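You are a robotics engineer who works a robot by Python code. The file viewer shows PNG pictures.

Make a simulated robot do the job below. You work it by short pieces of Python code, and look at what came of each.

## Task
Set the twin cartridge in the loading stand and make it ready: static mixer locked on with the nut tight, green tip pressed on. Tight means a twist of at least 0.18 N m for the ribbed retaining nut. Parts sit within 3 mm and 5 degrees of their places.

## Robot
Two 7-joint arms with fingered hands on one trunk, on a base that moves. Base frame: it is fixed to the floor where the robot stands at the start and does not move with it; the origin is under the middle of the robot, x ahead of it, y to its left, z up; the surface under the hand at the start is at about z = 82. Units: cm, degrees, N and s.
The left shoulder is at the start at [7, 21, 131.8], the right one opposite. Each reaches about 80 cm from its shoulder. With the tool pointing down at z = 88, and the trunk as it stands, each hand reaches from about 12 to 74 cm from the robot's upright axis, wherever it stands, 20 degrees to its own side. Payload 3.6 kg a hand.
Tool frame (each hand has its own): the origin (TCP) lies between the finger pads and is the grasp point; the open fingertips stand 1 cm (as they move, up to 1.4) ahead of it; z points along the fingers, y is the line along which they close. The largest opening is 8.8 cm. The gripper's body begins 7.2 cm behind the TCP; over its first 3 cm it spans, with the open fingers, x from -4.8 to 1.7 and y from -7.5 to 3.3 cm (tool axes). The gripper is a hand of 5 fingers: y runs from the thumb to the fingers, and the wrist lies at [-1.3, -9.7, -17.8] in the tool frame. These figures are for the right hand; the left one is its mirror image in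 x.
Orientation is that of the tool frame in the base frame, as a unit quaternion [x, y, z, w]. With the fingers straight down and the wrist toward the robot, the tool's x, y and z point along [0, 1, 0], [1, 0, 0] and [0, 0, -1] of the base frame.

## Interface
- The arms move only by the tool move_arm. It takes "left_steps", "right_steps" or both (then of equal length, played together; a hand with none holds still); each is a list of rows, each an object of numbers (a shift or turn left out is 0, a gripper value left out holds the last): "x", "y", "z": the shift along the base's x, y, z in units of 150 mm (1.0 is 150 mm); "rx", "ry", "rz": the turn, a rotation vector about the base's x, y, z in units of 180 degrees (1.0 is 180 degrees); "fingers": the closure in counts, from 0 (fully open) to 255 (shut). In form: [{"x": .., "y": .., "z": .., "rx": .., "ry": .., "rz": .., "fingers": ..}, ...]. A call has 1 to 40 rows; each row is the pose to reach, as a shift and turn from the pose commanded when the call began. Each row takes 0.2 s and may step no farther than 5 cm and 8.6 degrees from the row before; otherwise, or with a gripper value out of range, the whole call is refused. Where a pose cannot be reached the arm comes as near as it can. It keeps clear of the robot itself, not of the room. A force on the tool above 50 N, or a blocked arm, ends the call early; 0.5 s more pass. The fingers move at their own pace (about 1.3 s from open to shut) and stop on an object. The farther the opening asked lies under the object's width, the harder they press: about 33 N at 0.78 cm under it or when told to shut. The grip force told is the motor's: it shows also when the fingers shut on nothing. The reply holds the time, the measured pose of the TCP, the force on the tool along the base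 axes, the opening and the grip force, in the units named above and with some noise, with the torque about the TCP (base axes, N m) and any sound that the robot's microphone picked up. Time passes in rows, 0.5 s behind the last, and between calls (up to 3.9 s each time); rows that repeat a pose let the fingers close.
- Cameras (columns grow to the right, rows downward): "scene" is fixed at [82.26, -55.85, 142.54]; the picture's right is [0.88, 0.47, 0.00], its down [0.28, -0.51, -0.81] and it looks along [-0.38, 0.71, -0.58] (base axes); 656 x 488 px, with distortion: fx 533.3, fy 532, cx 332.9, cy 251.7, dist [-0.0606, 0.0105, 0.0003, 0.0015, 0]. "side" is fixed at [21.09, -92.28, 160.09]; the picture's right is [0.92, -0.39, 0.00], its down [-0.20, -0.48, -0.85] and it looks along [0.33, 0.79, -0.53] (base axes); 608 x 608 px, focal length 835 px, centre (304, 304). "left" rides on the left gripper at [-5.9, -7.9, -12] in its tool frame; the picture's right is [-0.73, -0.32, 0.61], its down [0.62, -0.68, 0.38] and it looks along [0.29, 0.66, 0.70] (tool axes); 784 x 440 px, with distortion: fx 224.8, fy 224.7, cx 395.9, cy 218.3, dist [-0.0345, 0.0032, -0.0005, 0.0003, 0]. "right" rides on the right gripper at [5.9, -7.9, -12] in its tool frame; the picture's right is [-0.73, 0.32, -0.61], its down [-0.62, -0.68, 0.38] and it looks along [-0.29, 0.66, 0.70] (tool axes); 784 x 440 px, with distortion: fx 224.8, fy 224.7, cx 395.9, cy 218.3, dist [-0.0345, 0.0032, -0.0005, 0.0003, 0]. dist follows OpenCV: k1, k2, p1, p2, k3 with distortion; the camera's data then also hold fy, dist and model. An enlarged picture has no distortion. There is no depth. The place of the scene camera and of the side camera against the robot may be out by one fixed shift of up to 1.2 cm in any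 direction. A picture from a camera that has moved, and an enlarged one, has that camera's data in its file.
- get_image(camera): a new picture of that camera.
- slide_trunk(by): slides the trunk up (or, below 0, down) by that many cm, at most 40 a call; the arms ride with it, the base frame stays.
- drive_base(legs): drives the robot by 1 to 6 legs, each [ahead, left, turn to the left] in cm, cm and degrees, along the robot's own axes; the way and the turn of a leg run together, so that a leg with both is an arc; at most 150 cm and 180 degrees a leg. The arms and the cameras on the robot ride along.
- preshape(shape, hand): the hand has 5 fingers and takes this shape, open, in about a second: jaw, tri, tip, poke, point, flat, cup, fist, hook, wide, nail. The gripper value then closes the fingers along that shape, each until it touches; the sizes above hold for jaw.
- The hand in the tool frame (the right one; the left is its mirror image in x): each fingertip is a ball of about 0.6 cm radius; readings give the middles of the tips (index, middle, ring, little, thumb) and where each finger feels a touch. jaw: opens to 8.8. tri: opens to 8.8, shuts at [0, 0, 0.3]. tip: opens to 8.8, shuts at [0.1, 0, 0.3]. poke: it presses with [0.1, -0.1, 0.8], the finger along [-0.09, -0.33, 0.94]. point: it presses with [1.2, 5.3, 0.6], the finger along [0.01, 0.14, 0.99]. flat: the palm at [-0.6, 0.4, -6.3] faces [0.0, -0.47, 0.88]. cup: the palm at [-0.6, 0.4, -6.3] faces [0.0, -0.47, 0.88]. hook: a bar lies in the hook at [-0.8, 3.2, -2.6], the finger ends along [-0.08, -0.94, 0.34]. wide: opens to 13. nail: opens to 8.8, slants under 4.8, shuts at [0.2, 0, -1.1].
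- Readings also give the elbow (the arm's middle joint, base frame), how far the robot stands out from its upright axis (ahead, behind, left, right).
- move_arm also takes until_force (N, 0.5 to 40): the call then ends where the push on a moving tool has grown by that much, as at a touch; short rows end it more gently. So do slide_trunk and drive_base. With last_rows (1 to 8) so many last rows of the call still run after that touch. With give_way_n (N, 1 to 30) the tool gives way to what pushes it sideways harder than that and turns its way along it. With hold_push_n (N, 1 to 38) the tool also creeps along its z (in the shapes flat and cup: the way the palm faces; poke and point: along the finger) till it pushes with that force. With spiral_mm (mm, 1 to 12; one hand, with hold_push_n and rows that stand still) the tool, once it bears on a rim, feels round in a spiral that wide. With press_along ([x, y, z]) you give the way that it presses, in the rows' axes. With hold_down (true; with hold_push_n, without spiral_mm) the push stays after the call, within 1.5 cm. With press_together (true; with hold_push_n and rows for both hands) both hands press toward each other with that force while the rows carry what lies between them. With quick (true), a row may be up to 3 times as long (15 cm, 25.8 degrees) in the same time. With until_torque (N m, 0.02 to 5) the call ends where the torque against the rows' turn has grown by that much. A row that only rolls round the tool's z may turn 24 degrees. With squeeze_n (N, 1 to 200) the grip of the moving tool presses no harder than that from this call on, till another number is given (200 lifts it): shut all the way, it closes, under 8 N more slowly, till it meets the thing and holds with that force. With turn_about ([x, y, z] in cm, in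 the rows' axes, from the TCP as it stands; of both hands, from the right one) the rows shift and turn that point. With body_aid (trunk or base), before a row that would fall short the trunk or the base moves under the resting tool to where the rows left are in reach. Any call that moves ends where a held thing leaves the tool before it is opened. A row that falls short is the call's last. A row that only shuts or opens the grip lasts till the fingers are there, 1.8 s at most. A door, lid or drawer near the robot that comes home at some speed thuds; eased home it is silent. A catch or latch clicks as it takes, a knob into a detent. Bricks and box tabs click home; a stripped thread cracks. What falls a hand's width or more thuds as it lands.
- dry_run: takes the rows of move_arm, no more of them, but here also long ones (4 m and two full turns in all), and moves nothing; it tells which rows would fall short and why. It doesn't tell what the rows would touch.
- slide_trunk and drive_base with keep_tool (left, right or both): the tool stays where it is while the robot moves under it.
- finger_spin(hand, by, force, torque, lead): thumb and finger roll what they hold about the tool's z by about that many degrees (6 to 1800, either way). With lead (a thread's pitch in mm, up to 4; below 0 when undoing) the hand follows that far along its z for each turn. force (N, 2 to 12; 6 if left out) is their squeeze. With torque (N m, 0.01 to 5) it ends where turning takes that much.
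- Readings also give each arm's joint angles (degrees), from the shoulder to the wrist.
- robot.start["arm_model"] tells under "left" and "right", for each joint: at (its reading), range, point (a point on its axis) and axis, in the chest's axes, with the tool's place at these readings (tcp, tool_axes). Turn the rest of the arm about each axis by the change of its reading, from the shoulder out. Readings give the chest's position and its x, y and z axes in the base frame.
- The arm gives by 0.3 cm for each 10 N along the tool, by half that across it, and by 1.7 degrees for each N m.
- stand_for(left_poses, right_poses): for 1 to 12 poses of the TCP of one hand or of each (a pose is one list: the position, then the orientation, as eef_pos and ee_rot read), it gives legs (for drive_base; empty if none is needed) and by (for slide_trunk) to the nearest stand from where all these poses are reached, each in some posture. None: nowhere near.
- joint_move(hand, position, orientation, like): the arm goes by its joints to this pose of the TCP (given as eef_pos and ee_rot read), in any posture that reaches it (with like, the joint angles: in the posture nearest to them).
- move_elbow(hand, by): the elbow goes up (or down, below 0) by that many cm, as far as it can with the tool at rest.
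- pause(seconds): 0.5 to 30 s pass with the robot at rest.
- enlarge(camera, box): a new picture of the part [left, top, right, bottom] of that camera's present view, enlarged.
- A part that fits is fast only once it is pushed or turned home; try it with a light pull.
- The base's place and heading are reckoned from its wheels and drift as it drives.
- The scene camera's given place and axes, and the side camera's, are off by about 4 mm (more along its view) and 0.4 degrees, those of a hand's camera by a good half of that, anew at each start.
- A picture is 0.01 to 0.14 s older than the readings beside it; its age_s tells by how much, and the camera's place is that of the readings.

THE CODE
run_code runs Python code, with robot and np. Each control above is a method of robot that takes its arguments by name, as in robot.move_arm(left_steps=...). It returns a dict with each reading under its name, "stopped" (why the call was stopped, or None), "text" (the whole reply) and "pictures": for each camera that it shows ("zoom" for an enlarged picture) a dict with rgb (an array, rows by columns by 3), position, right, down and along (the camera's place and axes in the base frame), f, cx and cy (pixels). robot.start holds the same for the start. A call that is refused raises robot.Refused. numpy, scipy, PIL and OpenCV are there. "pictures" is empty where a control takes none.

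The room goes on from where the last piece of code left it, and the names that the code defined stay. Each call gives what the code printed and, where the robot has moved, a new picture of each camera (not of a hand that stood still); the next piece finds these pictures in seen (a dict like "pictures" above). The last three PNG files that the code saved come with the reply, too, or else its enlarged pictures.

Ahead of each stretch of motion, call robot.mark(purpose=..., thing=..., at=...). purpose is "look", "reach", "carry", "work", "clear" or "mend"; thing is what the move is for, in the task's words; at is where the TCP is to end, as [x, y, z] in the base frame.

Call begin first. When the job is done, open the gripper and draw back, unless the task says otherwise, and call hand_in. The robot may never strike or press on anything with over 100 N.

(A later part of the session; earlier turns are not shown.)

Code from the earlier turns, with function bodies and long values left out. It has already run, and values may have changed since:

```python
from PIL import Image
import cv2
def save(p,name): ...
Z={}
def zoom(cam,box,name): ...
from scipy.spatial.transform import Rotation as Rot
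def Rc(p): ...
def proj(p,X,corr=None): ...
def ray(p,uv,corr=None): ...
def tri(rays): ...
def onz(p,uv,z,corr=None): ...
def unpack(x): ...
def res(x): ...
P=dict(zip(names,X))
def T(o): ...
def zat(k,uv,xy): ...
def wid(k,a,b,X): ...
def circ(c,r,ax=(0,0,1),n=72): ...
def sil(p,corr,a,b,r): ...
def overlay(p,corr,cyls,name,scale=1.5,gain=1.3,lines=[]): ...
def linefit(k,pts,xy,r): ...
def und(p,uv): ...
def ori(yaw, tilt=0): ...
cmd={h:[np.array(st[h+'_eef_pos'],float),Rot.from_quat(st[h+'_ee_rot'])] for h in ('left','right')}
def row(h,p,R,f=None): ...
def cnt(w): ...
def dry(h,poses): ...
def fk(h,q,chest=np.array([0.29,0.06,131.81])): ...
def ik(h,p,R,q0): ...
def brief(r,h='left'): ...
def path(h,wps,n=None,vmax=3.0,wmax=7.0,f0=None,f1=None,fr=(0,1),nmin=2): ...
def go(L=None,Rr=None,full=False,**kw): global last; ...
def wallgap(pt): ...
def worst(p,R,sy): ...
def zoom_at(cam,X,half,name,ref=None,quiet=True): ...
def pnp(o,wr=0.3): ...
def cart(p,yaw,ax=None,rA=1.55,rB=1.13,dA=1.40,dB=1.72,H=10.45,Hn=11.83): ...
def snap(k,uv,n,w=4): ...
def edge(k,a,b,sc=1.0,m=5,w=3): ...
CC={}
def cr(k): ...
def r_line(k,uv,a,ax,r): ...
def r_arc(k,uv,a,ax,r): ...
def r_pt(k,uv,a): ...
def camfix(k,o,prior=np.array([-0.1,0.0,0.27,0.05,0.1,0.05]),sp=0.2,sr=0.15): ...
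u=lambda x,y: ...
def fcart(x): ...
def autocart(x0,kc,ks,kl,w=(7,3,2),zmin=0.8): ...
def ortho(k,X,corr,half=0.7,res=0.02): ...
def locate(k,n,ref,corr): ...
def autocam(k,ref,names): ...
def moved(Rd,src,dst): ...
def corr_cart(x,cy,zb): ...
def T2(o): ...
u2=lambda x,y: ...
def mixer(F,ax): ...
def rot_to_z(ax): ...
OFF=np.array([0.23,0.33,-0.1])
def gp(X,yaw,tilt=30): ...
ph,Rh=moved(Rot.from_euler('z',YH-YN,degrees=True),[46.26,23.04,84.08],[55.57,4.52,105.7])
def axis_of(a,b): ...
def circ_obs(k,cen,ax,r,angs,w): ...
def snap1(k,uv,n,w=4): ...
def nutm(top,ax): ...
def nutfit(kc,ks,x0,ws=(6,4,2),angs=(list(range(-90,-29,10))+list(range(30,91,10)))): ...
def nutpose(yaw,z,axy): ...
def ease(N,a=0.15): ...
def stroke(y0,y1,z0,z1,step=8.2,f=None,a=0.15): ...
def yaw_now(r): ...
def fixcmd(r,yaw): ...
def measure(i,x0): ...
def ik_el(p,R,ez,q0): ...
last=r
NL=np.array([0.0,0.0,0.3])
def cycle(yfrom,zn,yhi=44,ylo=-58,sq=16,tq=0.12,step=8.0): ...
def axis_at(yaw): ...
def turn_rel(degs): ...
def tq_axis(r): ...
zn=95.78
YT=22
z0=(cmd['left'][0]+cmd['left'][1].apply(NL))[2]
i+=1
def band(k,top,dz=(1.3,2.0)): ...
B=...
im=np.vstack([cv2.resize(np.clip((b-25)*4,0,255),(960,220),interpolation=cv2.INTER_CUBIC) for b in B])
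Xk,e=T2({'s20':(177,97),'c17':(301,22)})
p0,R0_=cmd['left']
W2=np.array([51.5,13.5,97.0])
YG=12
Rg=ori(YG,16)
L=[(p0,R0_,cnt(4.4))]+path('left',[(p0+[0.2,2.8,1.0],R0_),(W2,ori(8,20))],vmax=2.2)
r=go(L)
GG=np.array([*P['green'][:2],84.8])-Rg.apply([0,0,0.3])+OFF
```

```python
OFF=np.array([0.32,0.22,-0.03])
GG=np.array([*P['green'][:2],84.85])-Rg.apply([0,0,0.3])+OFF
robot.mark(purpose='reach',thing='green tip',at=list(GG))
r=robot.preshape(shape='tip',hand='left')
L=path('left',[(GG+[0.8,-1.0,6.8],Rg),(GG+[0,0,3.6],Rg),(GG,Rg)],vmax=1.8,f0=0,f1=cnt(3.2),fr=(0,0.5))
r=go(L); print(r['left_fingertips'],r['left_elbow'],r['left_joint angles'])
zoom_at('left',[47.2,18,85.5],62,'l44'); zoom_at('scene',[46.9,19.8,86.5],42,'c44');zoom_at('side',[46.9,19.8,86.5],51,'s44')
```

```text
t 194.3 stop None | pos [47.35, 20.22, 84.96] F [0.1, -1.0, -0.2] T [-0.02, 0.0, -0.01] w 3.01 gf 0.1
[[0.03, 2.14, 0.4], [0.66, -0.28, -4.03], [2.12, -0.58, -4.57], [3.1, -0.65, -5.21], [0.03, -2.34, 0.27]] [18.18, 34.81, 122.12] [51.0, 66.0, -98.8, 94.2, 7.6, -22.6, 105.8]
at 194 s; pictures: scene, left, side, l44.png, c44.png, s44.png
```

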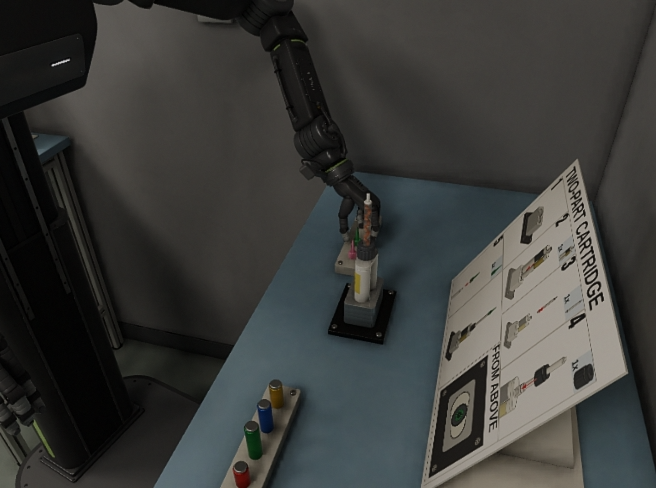

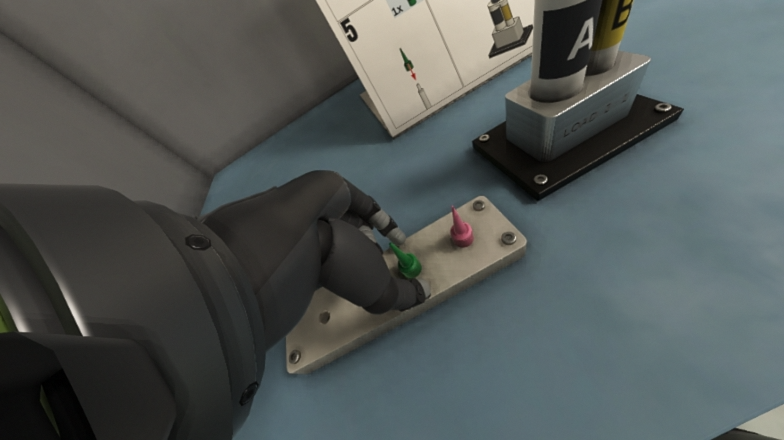

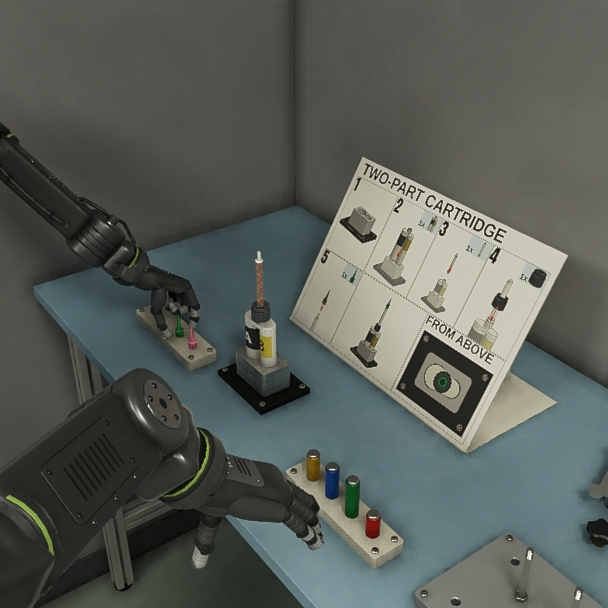

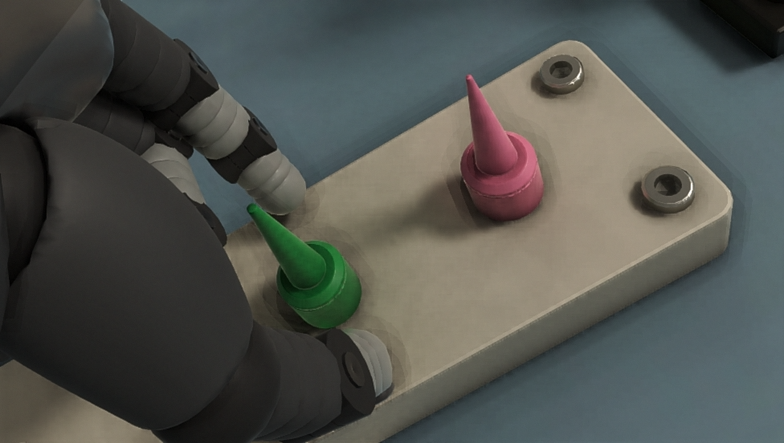

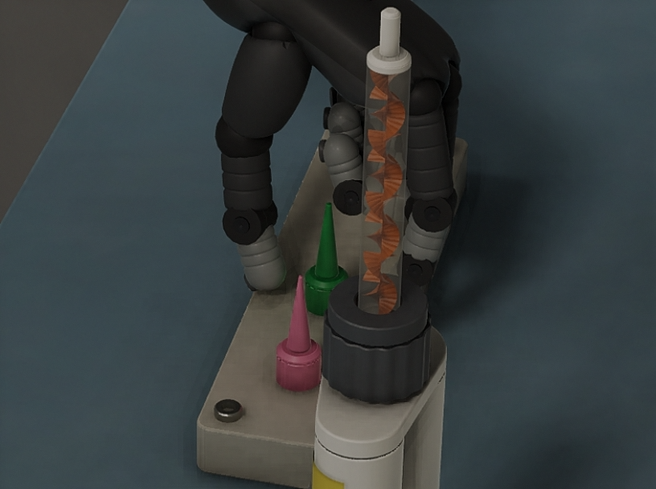

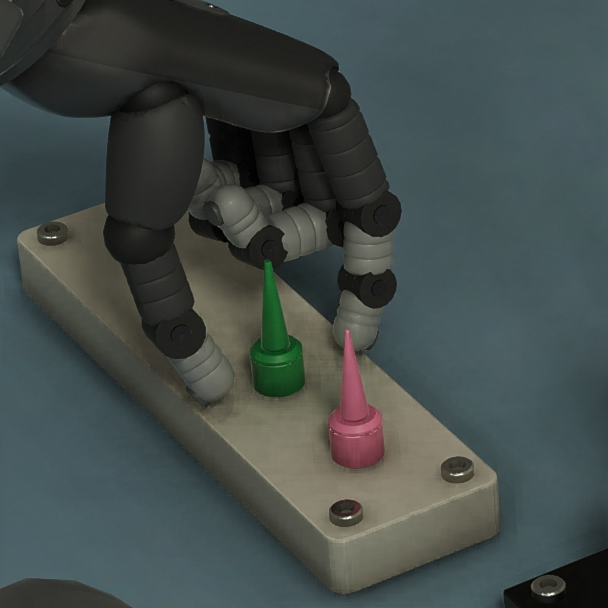

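```python
camfix('l44',{'RNR':(667,184),'RFR':(561,70),'pink':(469,77),'green':(252,208)})
Rz=Rot.from_euler('z',YG,degrees=True)
for n,j,o in (('thumb',4,{'s44':(213,381),'c44':(266,271)}),('index',0,{'s44':(354,330),'l44':(279,188)})):
    X,e=T2(o); print(n,X,e,Rz.inv().apply(X-[*P['green'][:2],84.85]))
# where the pinched nut's middle lay in the hand camera's frame
def camR(k): return Rot.from_rotvec(np.radians(cr(k)[3:])).as_matrix()@Rc(Z[k])
def camP(k): return Z[k]['position']+cr(k)[:3]
gc=camR('l23').T@(np.array([55.64,4.67,107.78-1.04])-camP('l23')); print(gc)
X=camP('l44')+camR('l44')@gc; print(X,Rz.inv().apply(X-[*P['green'][:2],84.85]))
```

```text
l44 [-0.147 -0.112  0.303  0.112  0.142  0.005] [ 0.5  1.  -1.2  0.5  0.8 -0.4 -0.3 -1. ]
thumb [44.965 19.27  84.961] [array([-0.6, -1.7]), array([-0.1,  1.5])] [-2.004 -0.137  0.111]
index [49.202 20.212 84.904] [array([-0.3,  0.3]), array([-0.2, -0.5])] [ 2.336 -0.096  0.054]
[ 0.899  3.074 15.552]
[46.954 19.755 84.883] [ 0.042 -0.075  0.033]
at 194 s; pictures: none, as the robot has not moved
```

```python
GG2=GG+Rz.apply([-0.08,0.08,-0.03])
robot.mark(purpose='reach',thing='green tip',at=list(GG2))
L=[(GG2,Rg,cnt(2.4)),(GG2,Rg,cnt(1.9)),(GG2,Rg,255),(GG2,Rg,255)]
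r=go(L,squeeze_n=9); print(r['left_fingertips'],r.get('left_touch'),r.get('left_mean force'))
zoom_at('left',[47.2,18,85.5],62,'l45'); zoom_at('side',[46.9,19.8,86.5],51,'s45')
```

```text
t 196.6 stop None | pos [47.07, 20.25, 84.91] F [-0.2, -0.7, 0.2] T [0.02, 0.0, 0.04] w 1.36 gf 9.0
[[-0.07, 1.02, 0.35], [0.69, -0.28, -4.36], [2.07, -0.64, -4.94], [2.97, -0.71, -5.49], [0.09, -1.1, 0.22]] [[-0.09, 0.67, 0.24], None, None, None, [-0.09, -0.68, 0.16]] [-0.05, -0.11, -0.15]
at 197 s; pictures: scene, left, side, l45.png, s45.png
```

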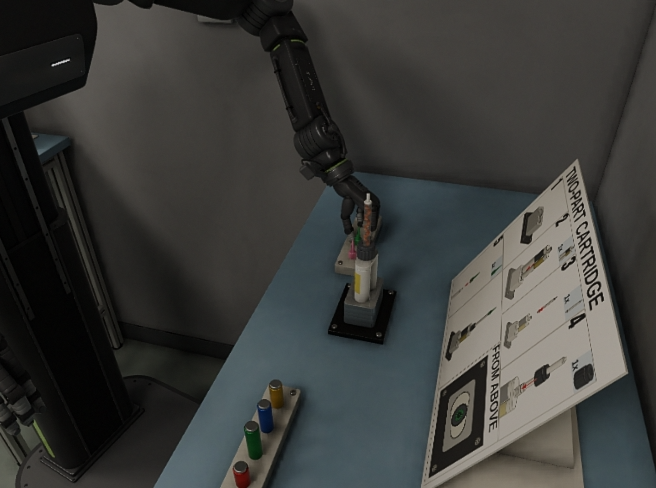

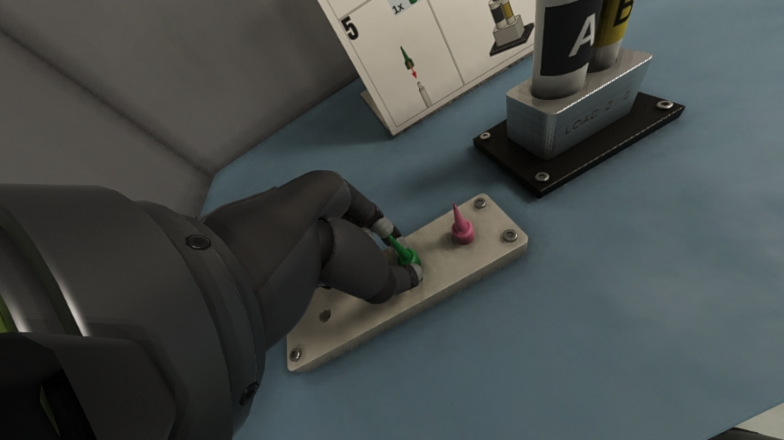

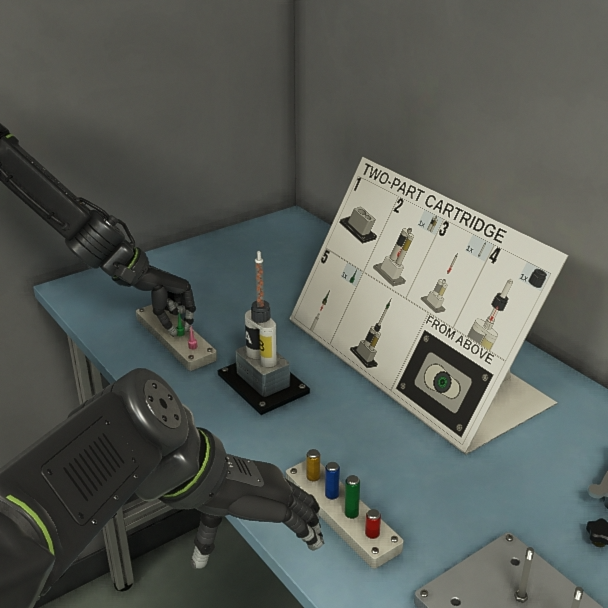

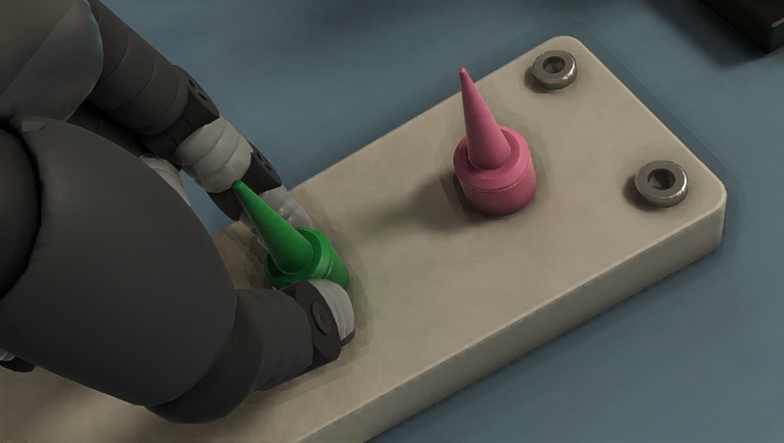

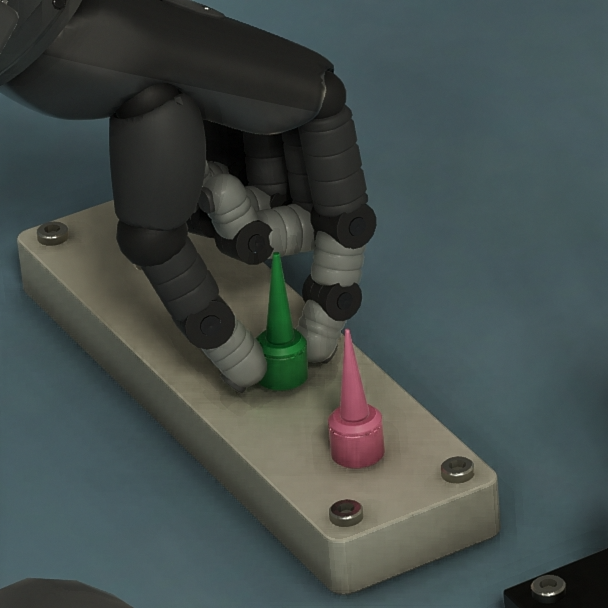

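```python
MT,e=T2({'c43':(338,35),'s43':(266,77)}); MS,e2=T2({'c43':(337,79),'s43':(268,125)}); print(MT,e,MS,e2)
HG=GG2+np.array([MT[0]-47.0,MT[1]-19.85,105.8-84.18])
robot.mark(purpose='carry',thing='green tip',at=[HG[0],HG[1],104.8])
L=[(GG2+[0,0,d],Rg) for d in (0.3,0.9,1.8)]
sv=cmd['left']; cmd['left']=[L[-1][0],Rg]
L+=path('left',[(GG2+[0.6,-0.3,5.5],Rg),(HG+[-4.2,8.5,-4.5],Rg),(HG+[-1.4,2.8,0.7],Rg),(HG,Rg)],vmax=2.5); cmd['left']=sv
L+=[L[-1]]
r=go(L); print(r['left_fingertips'],r.get('left_touch'),r['left_elbow'],r['left_joint angles'])
zoom_at('left',[55.6,4.5,105.5],45,'l46'); zoom_at('scene',[55.6,4.5,105.5],41,'c46');zoom_at('side',[55.6,4.5,105.5],51,'s46')
```

```text
[ 55.589   4.514 105.114] [array([ 0.5, -1.8]), array([0.5, 1.8])] [ 55.603   4.528 103.85 ] [array([ 0.3, -1. ]), array([0.3, 1. ])]
t 200.7 stop None | pos [55.62, 4.99, 106.71] F [0.1, 0.6, 0.6] T [0.0, 0.0, 0.03] w 1.29 gf 9.4
[[-0.07, 1.02, 0.35], [0.65, -0.22, -4.87], [2.01, -0.41, -5.54], [3.05, -0.48, -5.89], [-0.12, -1.13, 0.15]] [[-0.15, 0.71, 0.12], None, None, None, [-0.13, -0.72, 0.28]] [26.8, 31.49, 129.33] [84.4, 54.5, -98.5, 111.6, 46.0, -56.5, 89.3]
at 201 s; pictures: scene, left, side, l46.png, c46.png, s46.png
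```

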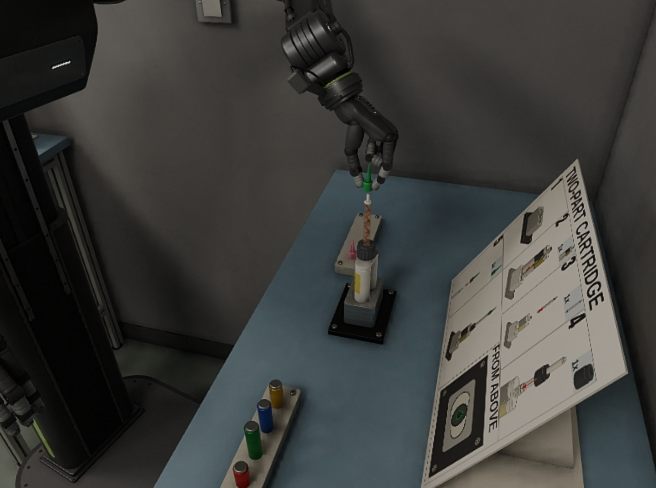

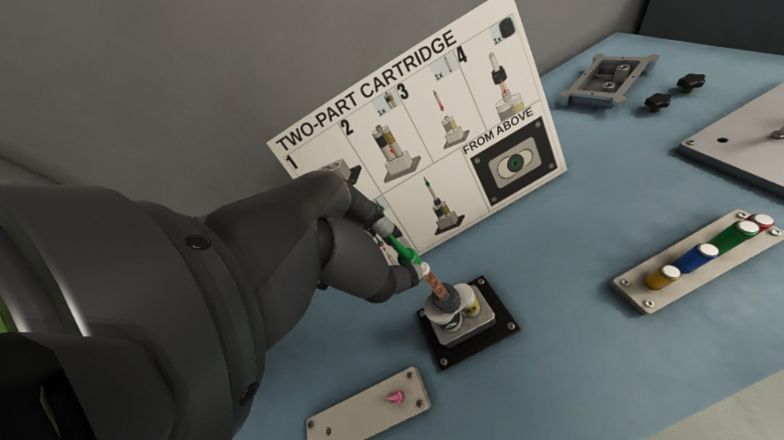

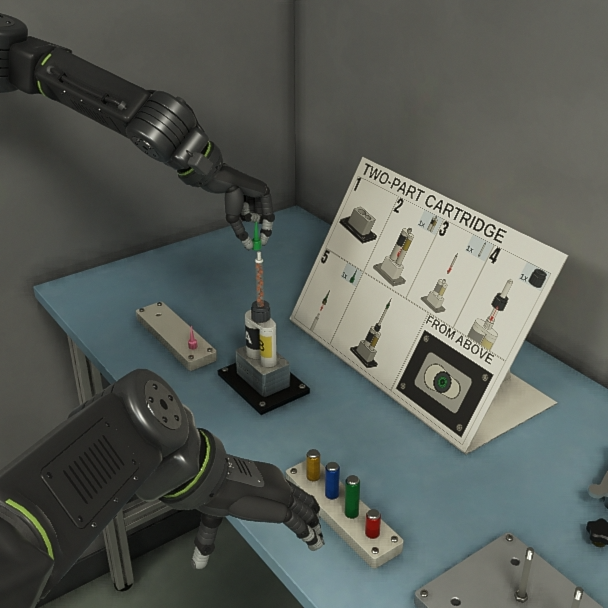

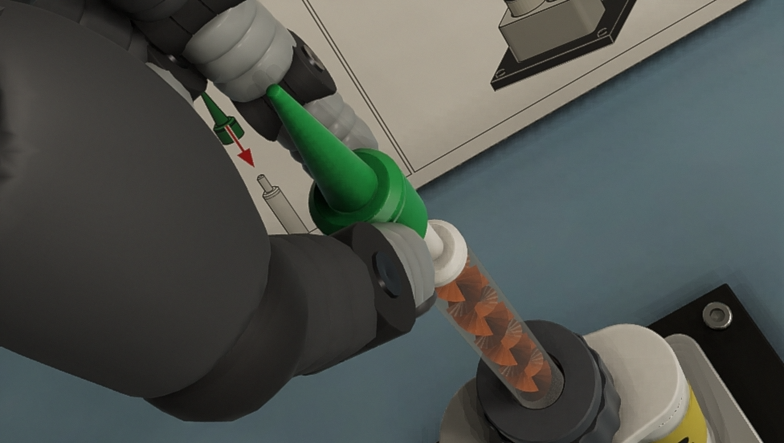

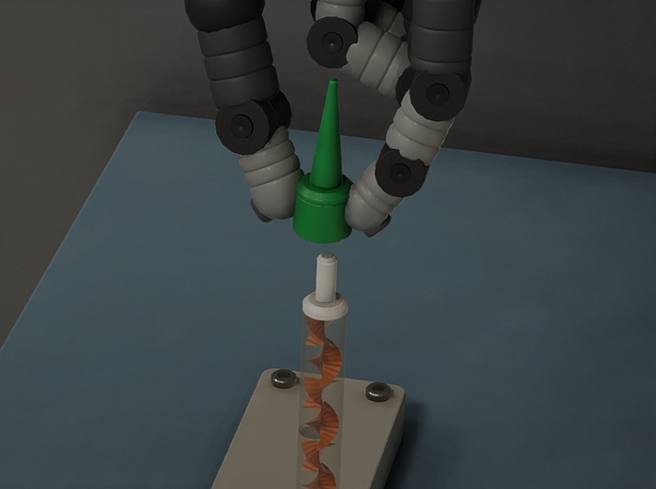

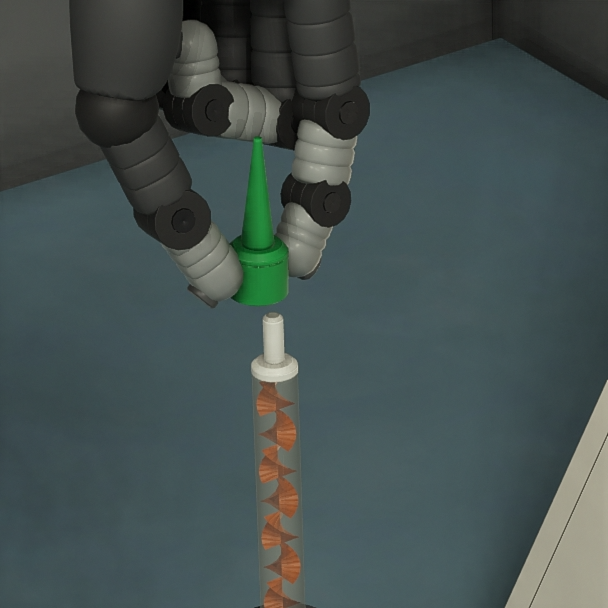

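```python
MT,e=T2({'c46':(328,256),'s46':(273,316)}); MS,e2=T2({'c46':(325,302),'s46':(274.5,364)}); print(MT,e,MS,e2)
P['MS']=MS; camfix('l46',{'SFR':(717,314),'MS':(436,250)})
AP,e=T2({'c46':(334,80),'s46':(258,140)}); print('apex',AP,e,T2({'c46':(334,80),'s46':(258,140),'l46':(273,91)}))
HB_,e=T2({'c46':(322,229.5),'s46':(259.5,291.5)}); print('hub bottom',HB_,e)
axg=(AP-HB_)/np.linalg.norm(AP-HB_); print(axg,np.linalg.norm(AP-HB_),np.degrees(np.arccos(axg[2])))
def green(b,ax): return [(b,b+1.02*ax,0.7),(b+1.25*ax,b+3.86*ax,0.07)]
for k in ('c46','s46','l46'): overlay(Z[k],cr(k),green(HB_,axg)+[(MS,MT,0.26)],'o'+k+'.png',gain=1.3,scale=2)
```

```text
[ 55.62    4.542 105.103] [array([ 0.3, -0.8]), array([0.2, 0.8])] [ 55.609   4.506 103.848] [array([ 0.3, -0.8]), array([0.2, 0.9])]
l46 [-0.258  0.146  0.319 -0.016  0.104  0.049] [ 0.7 -0.4 -0.5  0.3]
apex [ 55.471   4.788 109.589] [array([ 0.2, -0.4]), array([0. , 0.4])] (array([ 55.484,   4.831, 109.586]), [array([ 1.5, -0.9]), array([-0.1, -0.4]), array([3. , 2.1])])
hub bottom [ 55.367   4.702 105.701] [array([ 0.5, -1.7]), array([0.4, 1.7])]
[0.027 0.022 0.999] 3.890077576552327 1.9884475082387758
at 201 s; pictures: oc46.png, os46.png, ol46.png
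```

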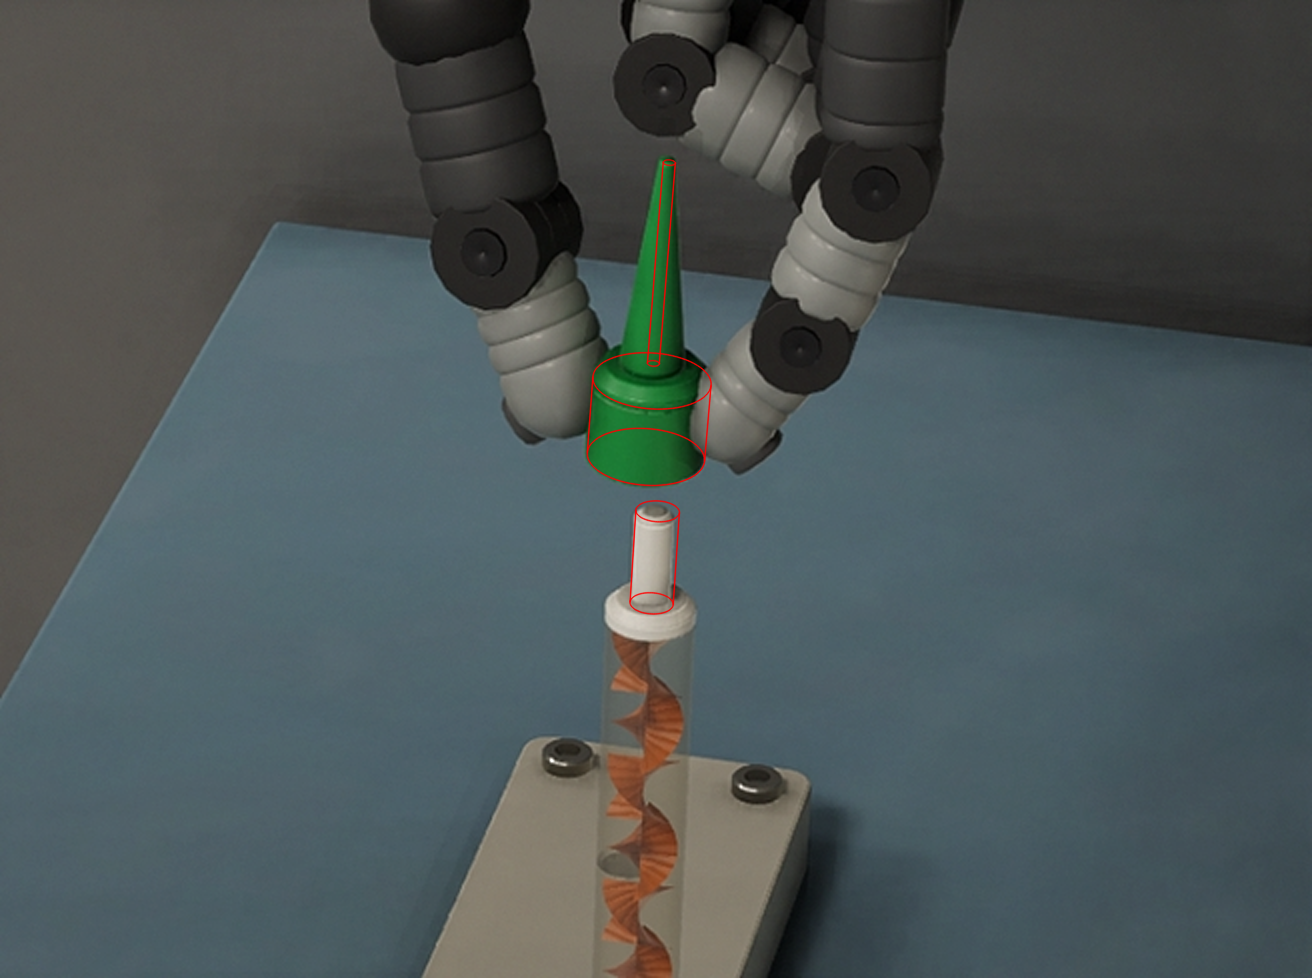

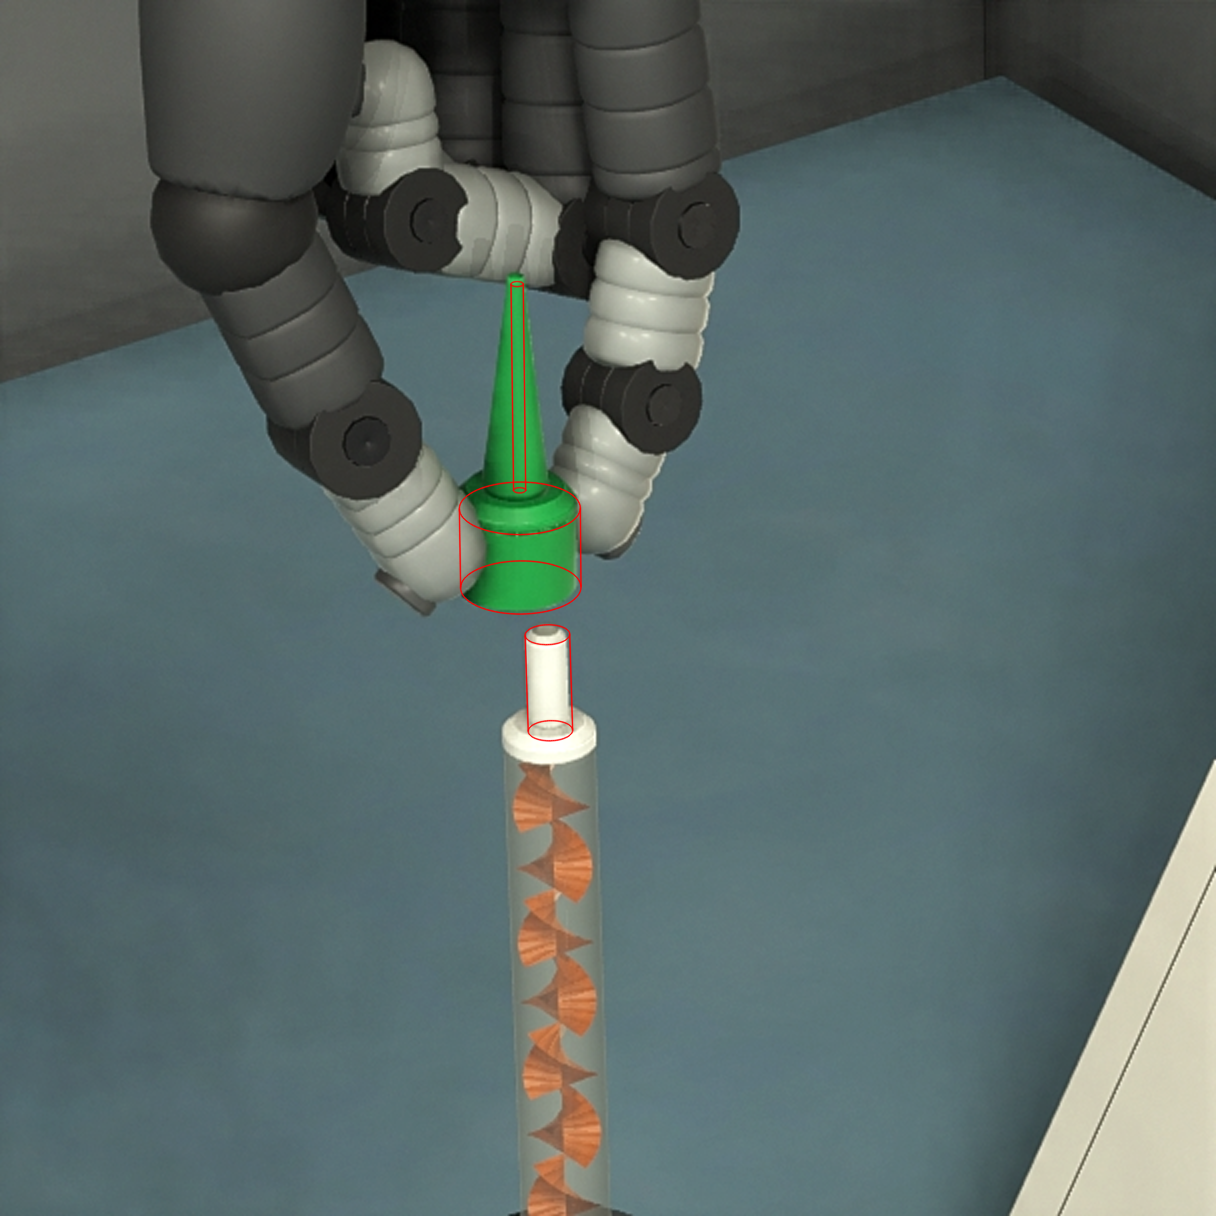

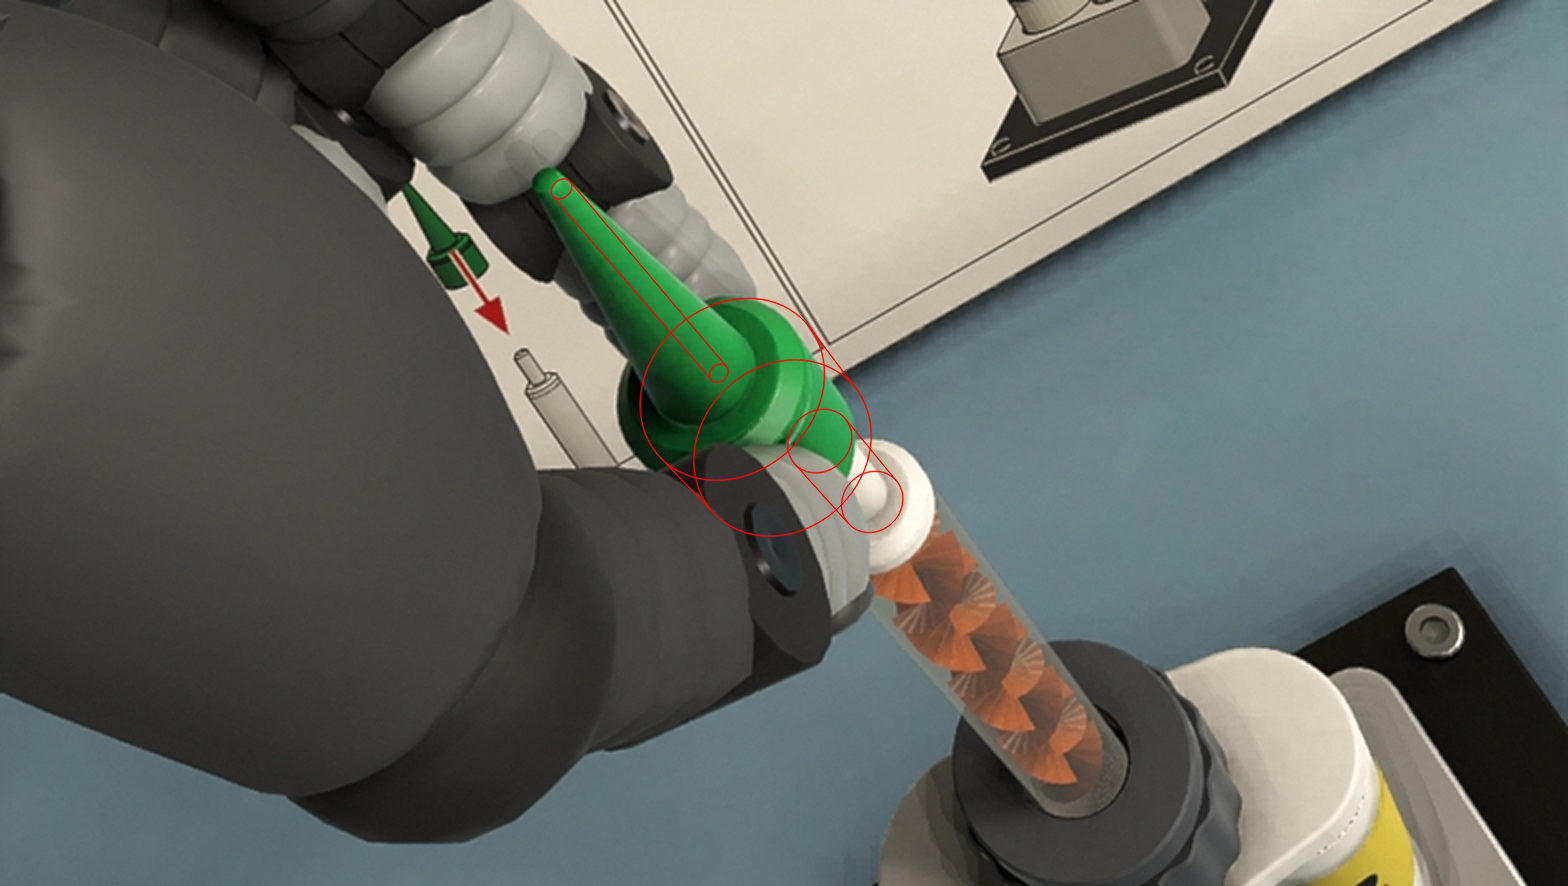

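```python
axg=np.array([0.028,0.016,1]);axg/=np.linalg.norm(axg)
tg=moved(rot_to_z(axg),[55.37,4.76,105.70],[55.61,4.52,105.33])
L=path('left',[tg],n=2); L+=[L[-1]]
r=go(L)
zoom_at('left',[55.6,4.5,105.5],45,'l47'); zoom_at('scene',[55.6,4.5,105.5],41,'c47');zoom_at('side',[55.6,4.5,105.5],51,'s47')
CC['l47']=CC['l46']
up=np.array([0,0,1.])
for k in ('c47','s47'): overlay(Z[k],cr(k),green(np.array([55.61,4.52,105.33]),up)+[(MS,MT,0.26)],'o'+k+'.png',gain=1.3,scale=2)
save(Z['l47'],'l47.png')
```

```text
t 201.5 stop None | pos [55.7, 4.6, 106.21] F [-0.1, -0.2, 0.9] T [0.02, 0.0, -0.03] w 1.29 gf 9.3
at 201 s; pictures: scene, left, side, oc47.png, os47.png, l47.png
```

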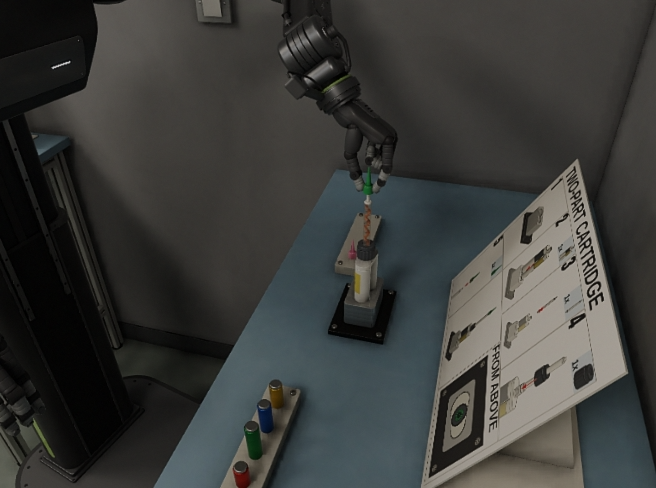

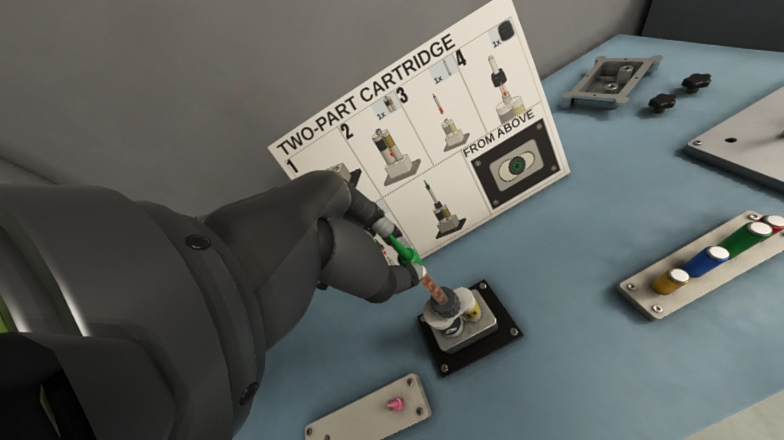

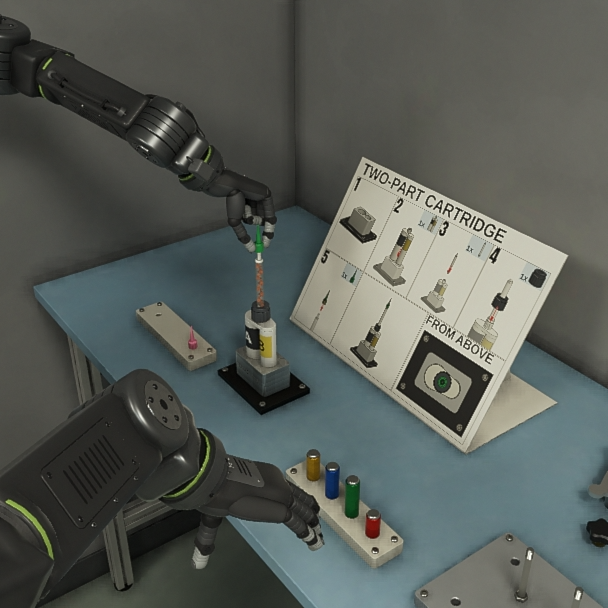

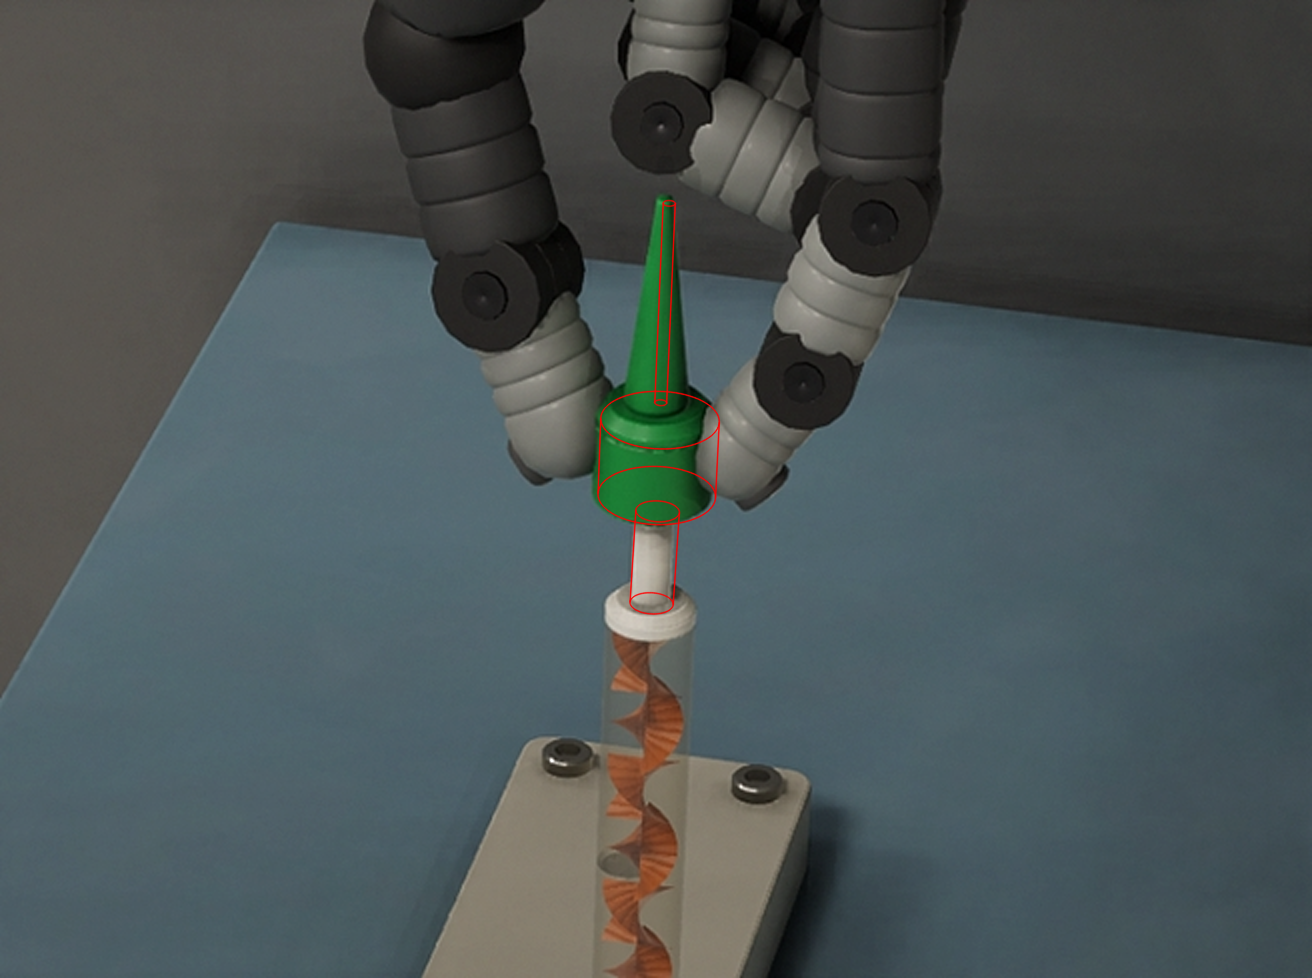

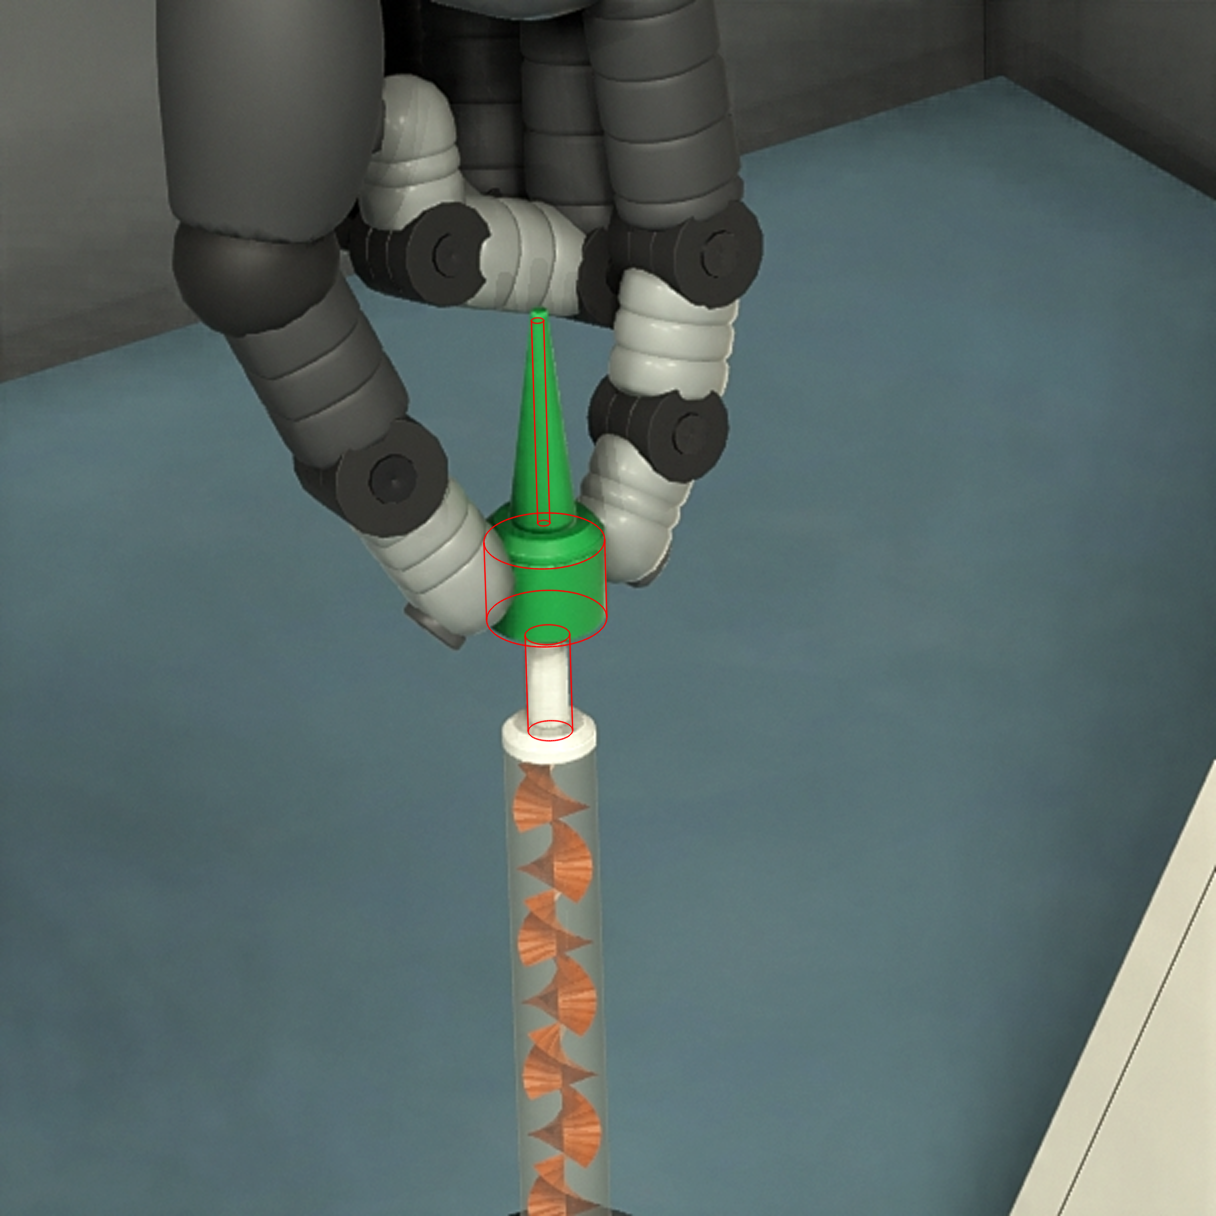

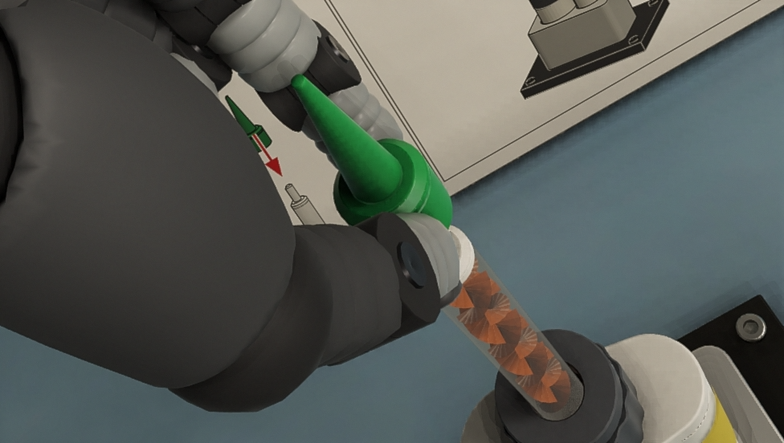

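```python
p,R=cmd['left'][0]+[0.02,0.02,0],cmd['left'][1]
robot.mark(purpose='work',thing='green tip',at=[p[0],p[1],p[2]-1.5])
L=[(p-[0,0,d],R) for d in np.arange(0.15,2.0,0.15)]
r=go(L,until_force=4); print(r['left_fingertips'],r.get('left_touch')); print(r['text'][-330:])
zoom_at('left',[55.6,4.5,105],45,'l48'); zoom_at('scene',[55.6,4.5,105.5],41,'c48');zoom_at('side',[55.6,4.5,105.5],51,'s48')
```

```text
t 203.5 stop stopped in row 7 (left hand): the force on the tool changed by as much as was asked; the commanded pose now lies on the row's line, as far along as the tool got | pos [55.88, 4.62, 105.6] F [-0.1, 0.6, 0.4] T [0.0, 0.0, 0.03] w 1.33 gf 9.1
[[-0.07, 1.02, 0.35], [0.65, -0.22, -4.87], [2.01, -0.41, -5.54], [3.05, -0.48, -5.89], [-0.12, -1.13, 0.15]] [[-0.12, 0.71, 0.17], None, None, None, [-0.1, -0.57, 0.17]]
out: [59.2, 26.7, 50.7, 58.3]
chest position: [0.28, -12.81, 131.69]
chest axes: [[1.0, 0.0045, -0.0021], [-0.0045, 1.0, 0.0003], [0.0021, -0.0003, 1.0]]
stops so far: 1
stopped in row 7 (left hand): the force on the tool changed by as much as was asked; the commanded pose now lies on the row's line, as far along as the tool got
at 203 s; pictures: scene, left, side, l48.png, c48.png, s48.png
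```

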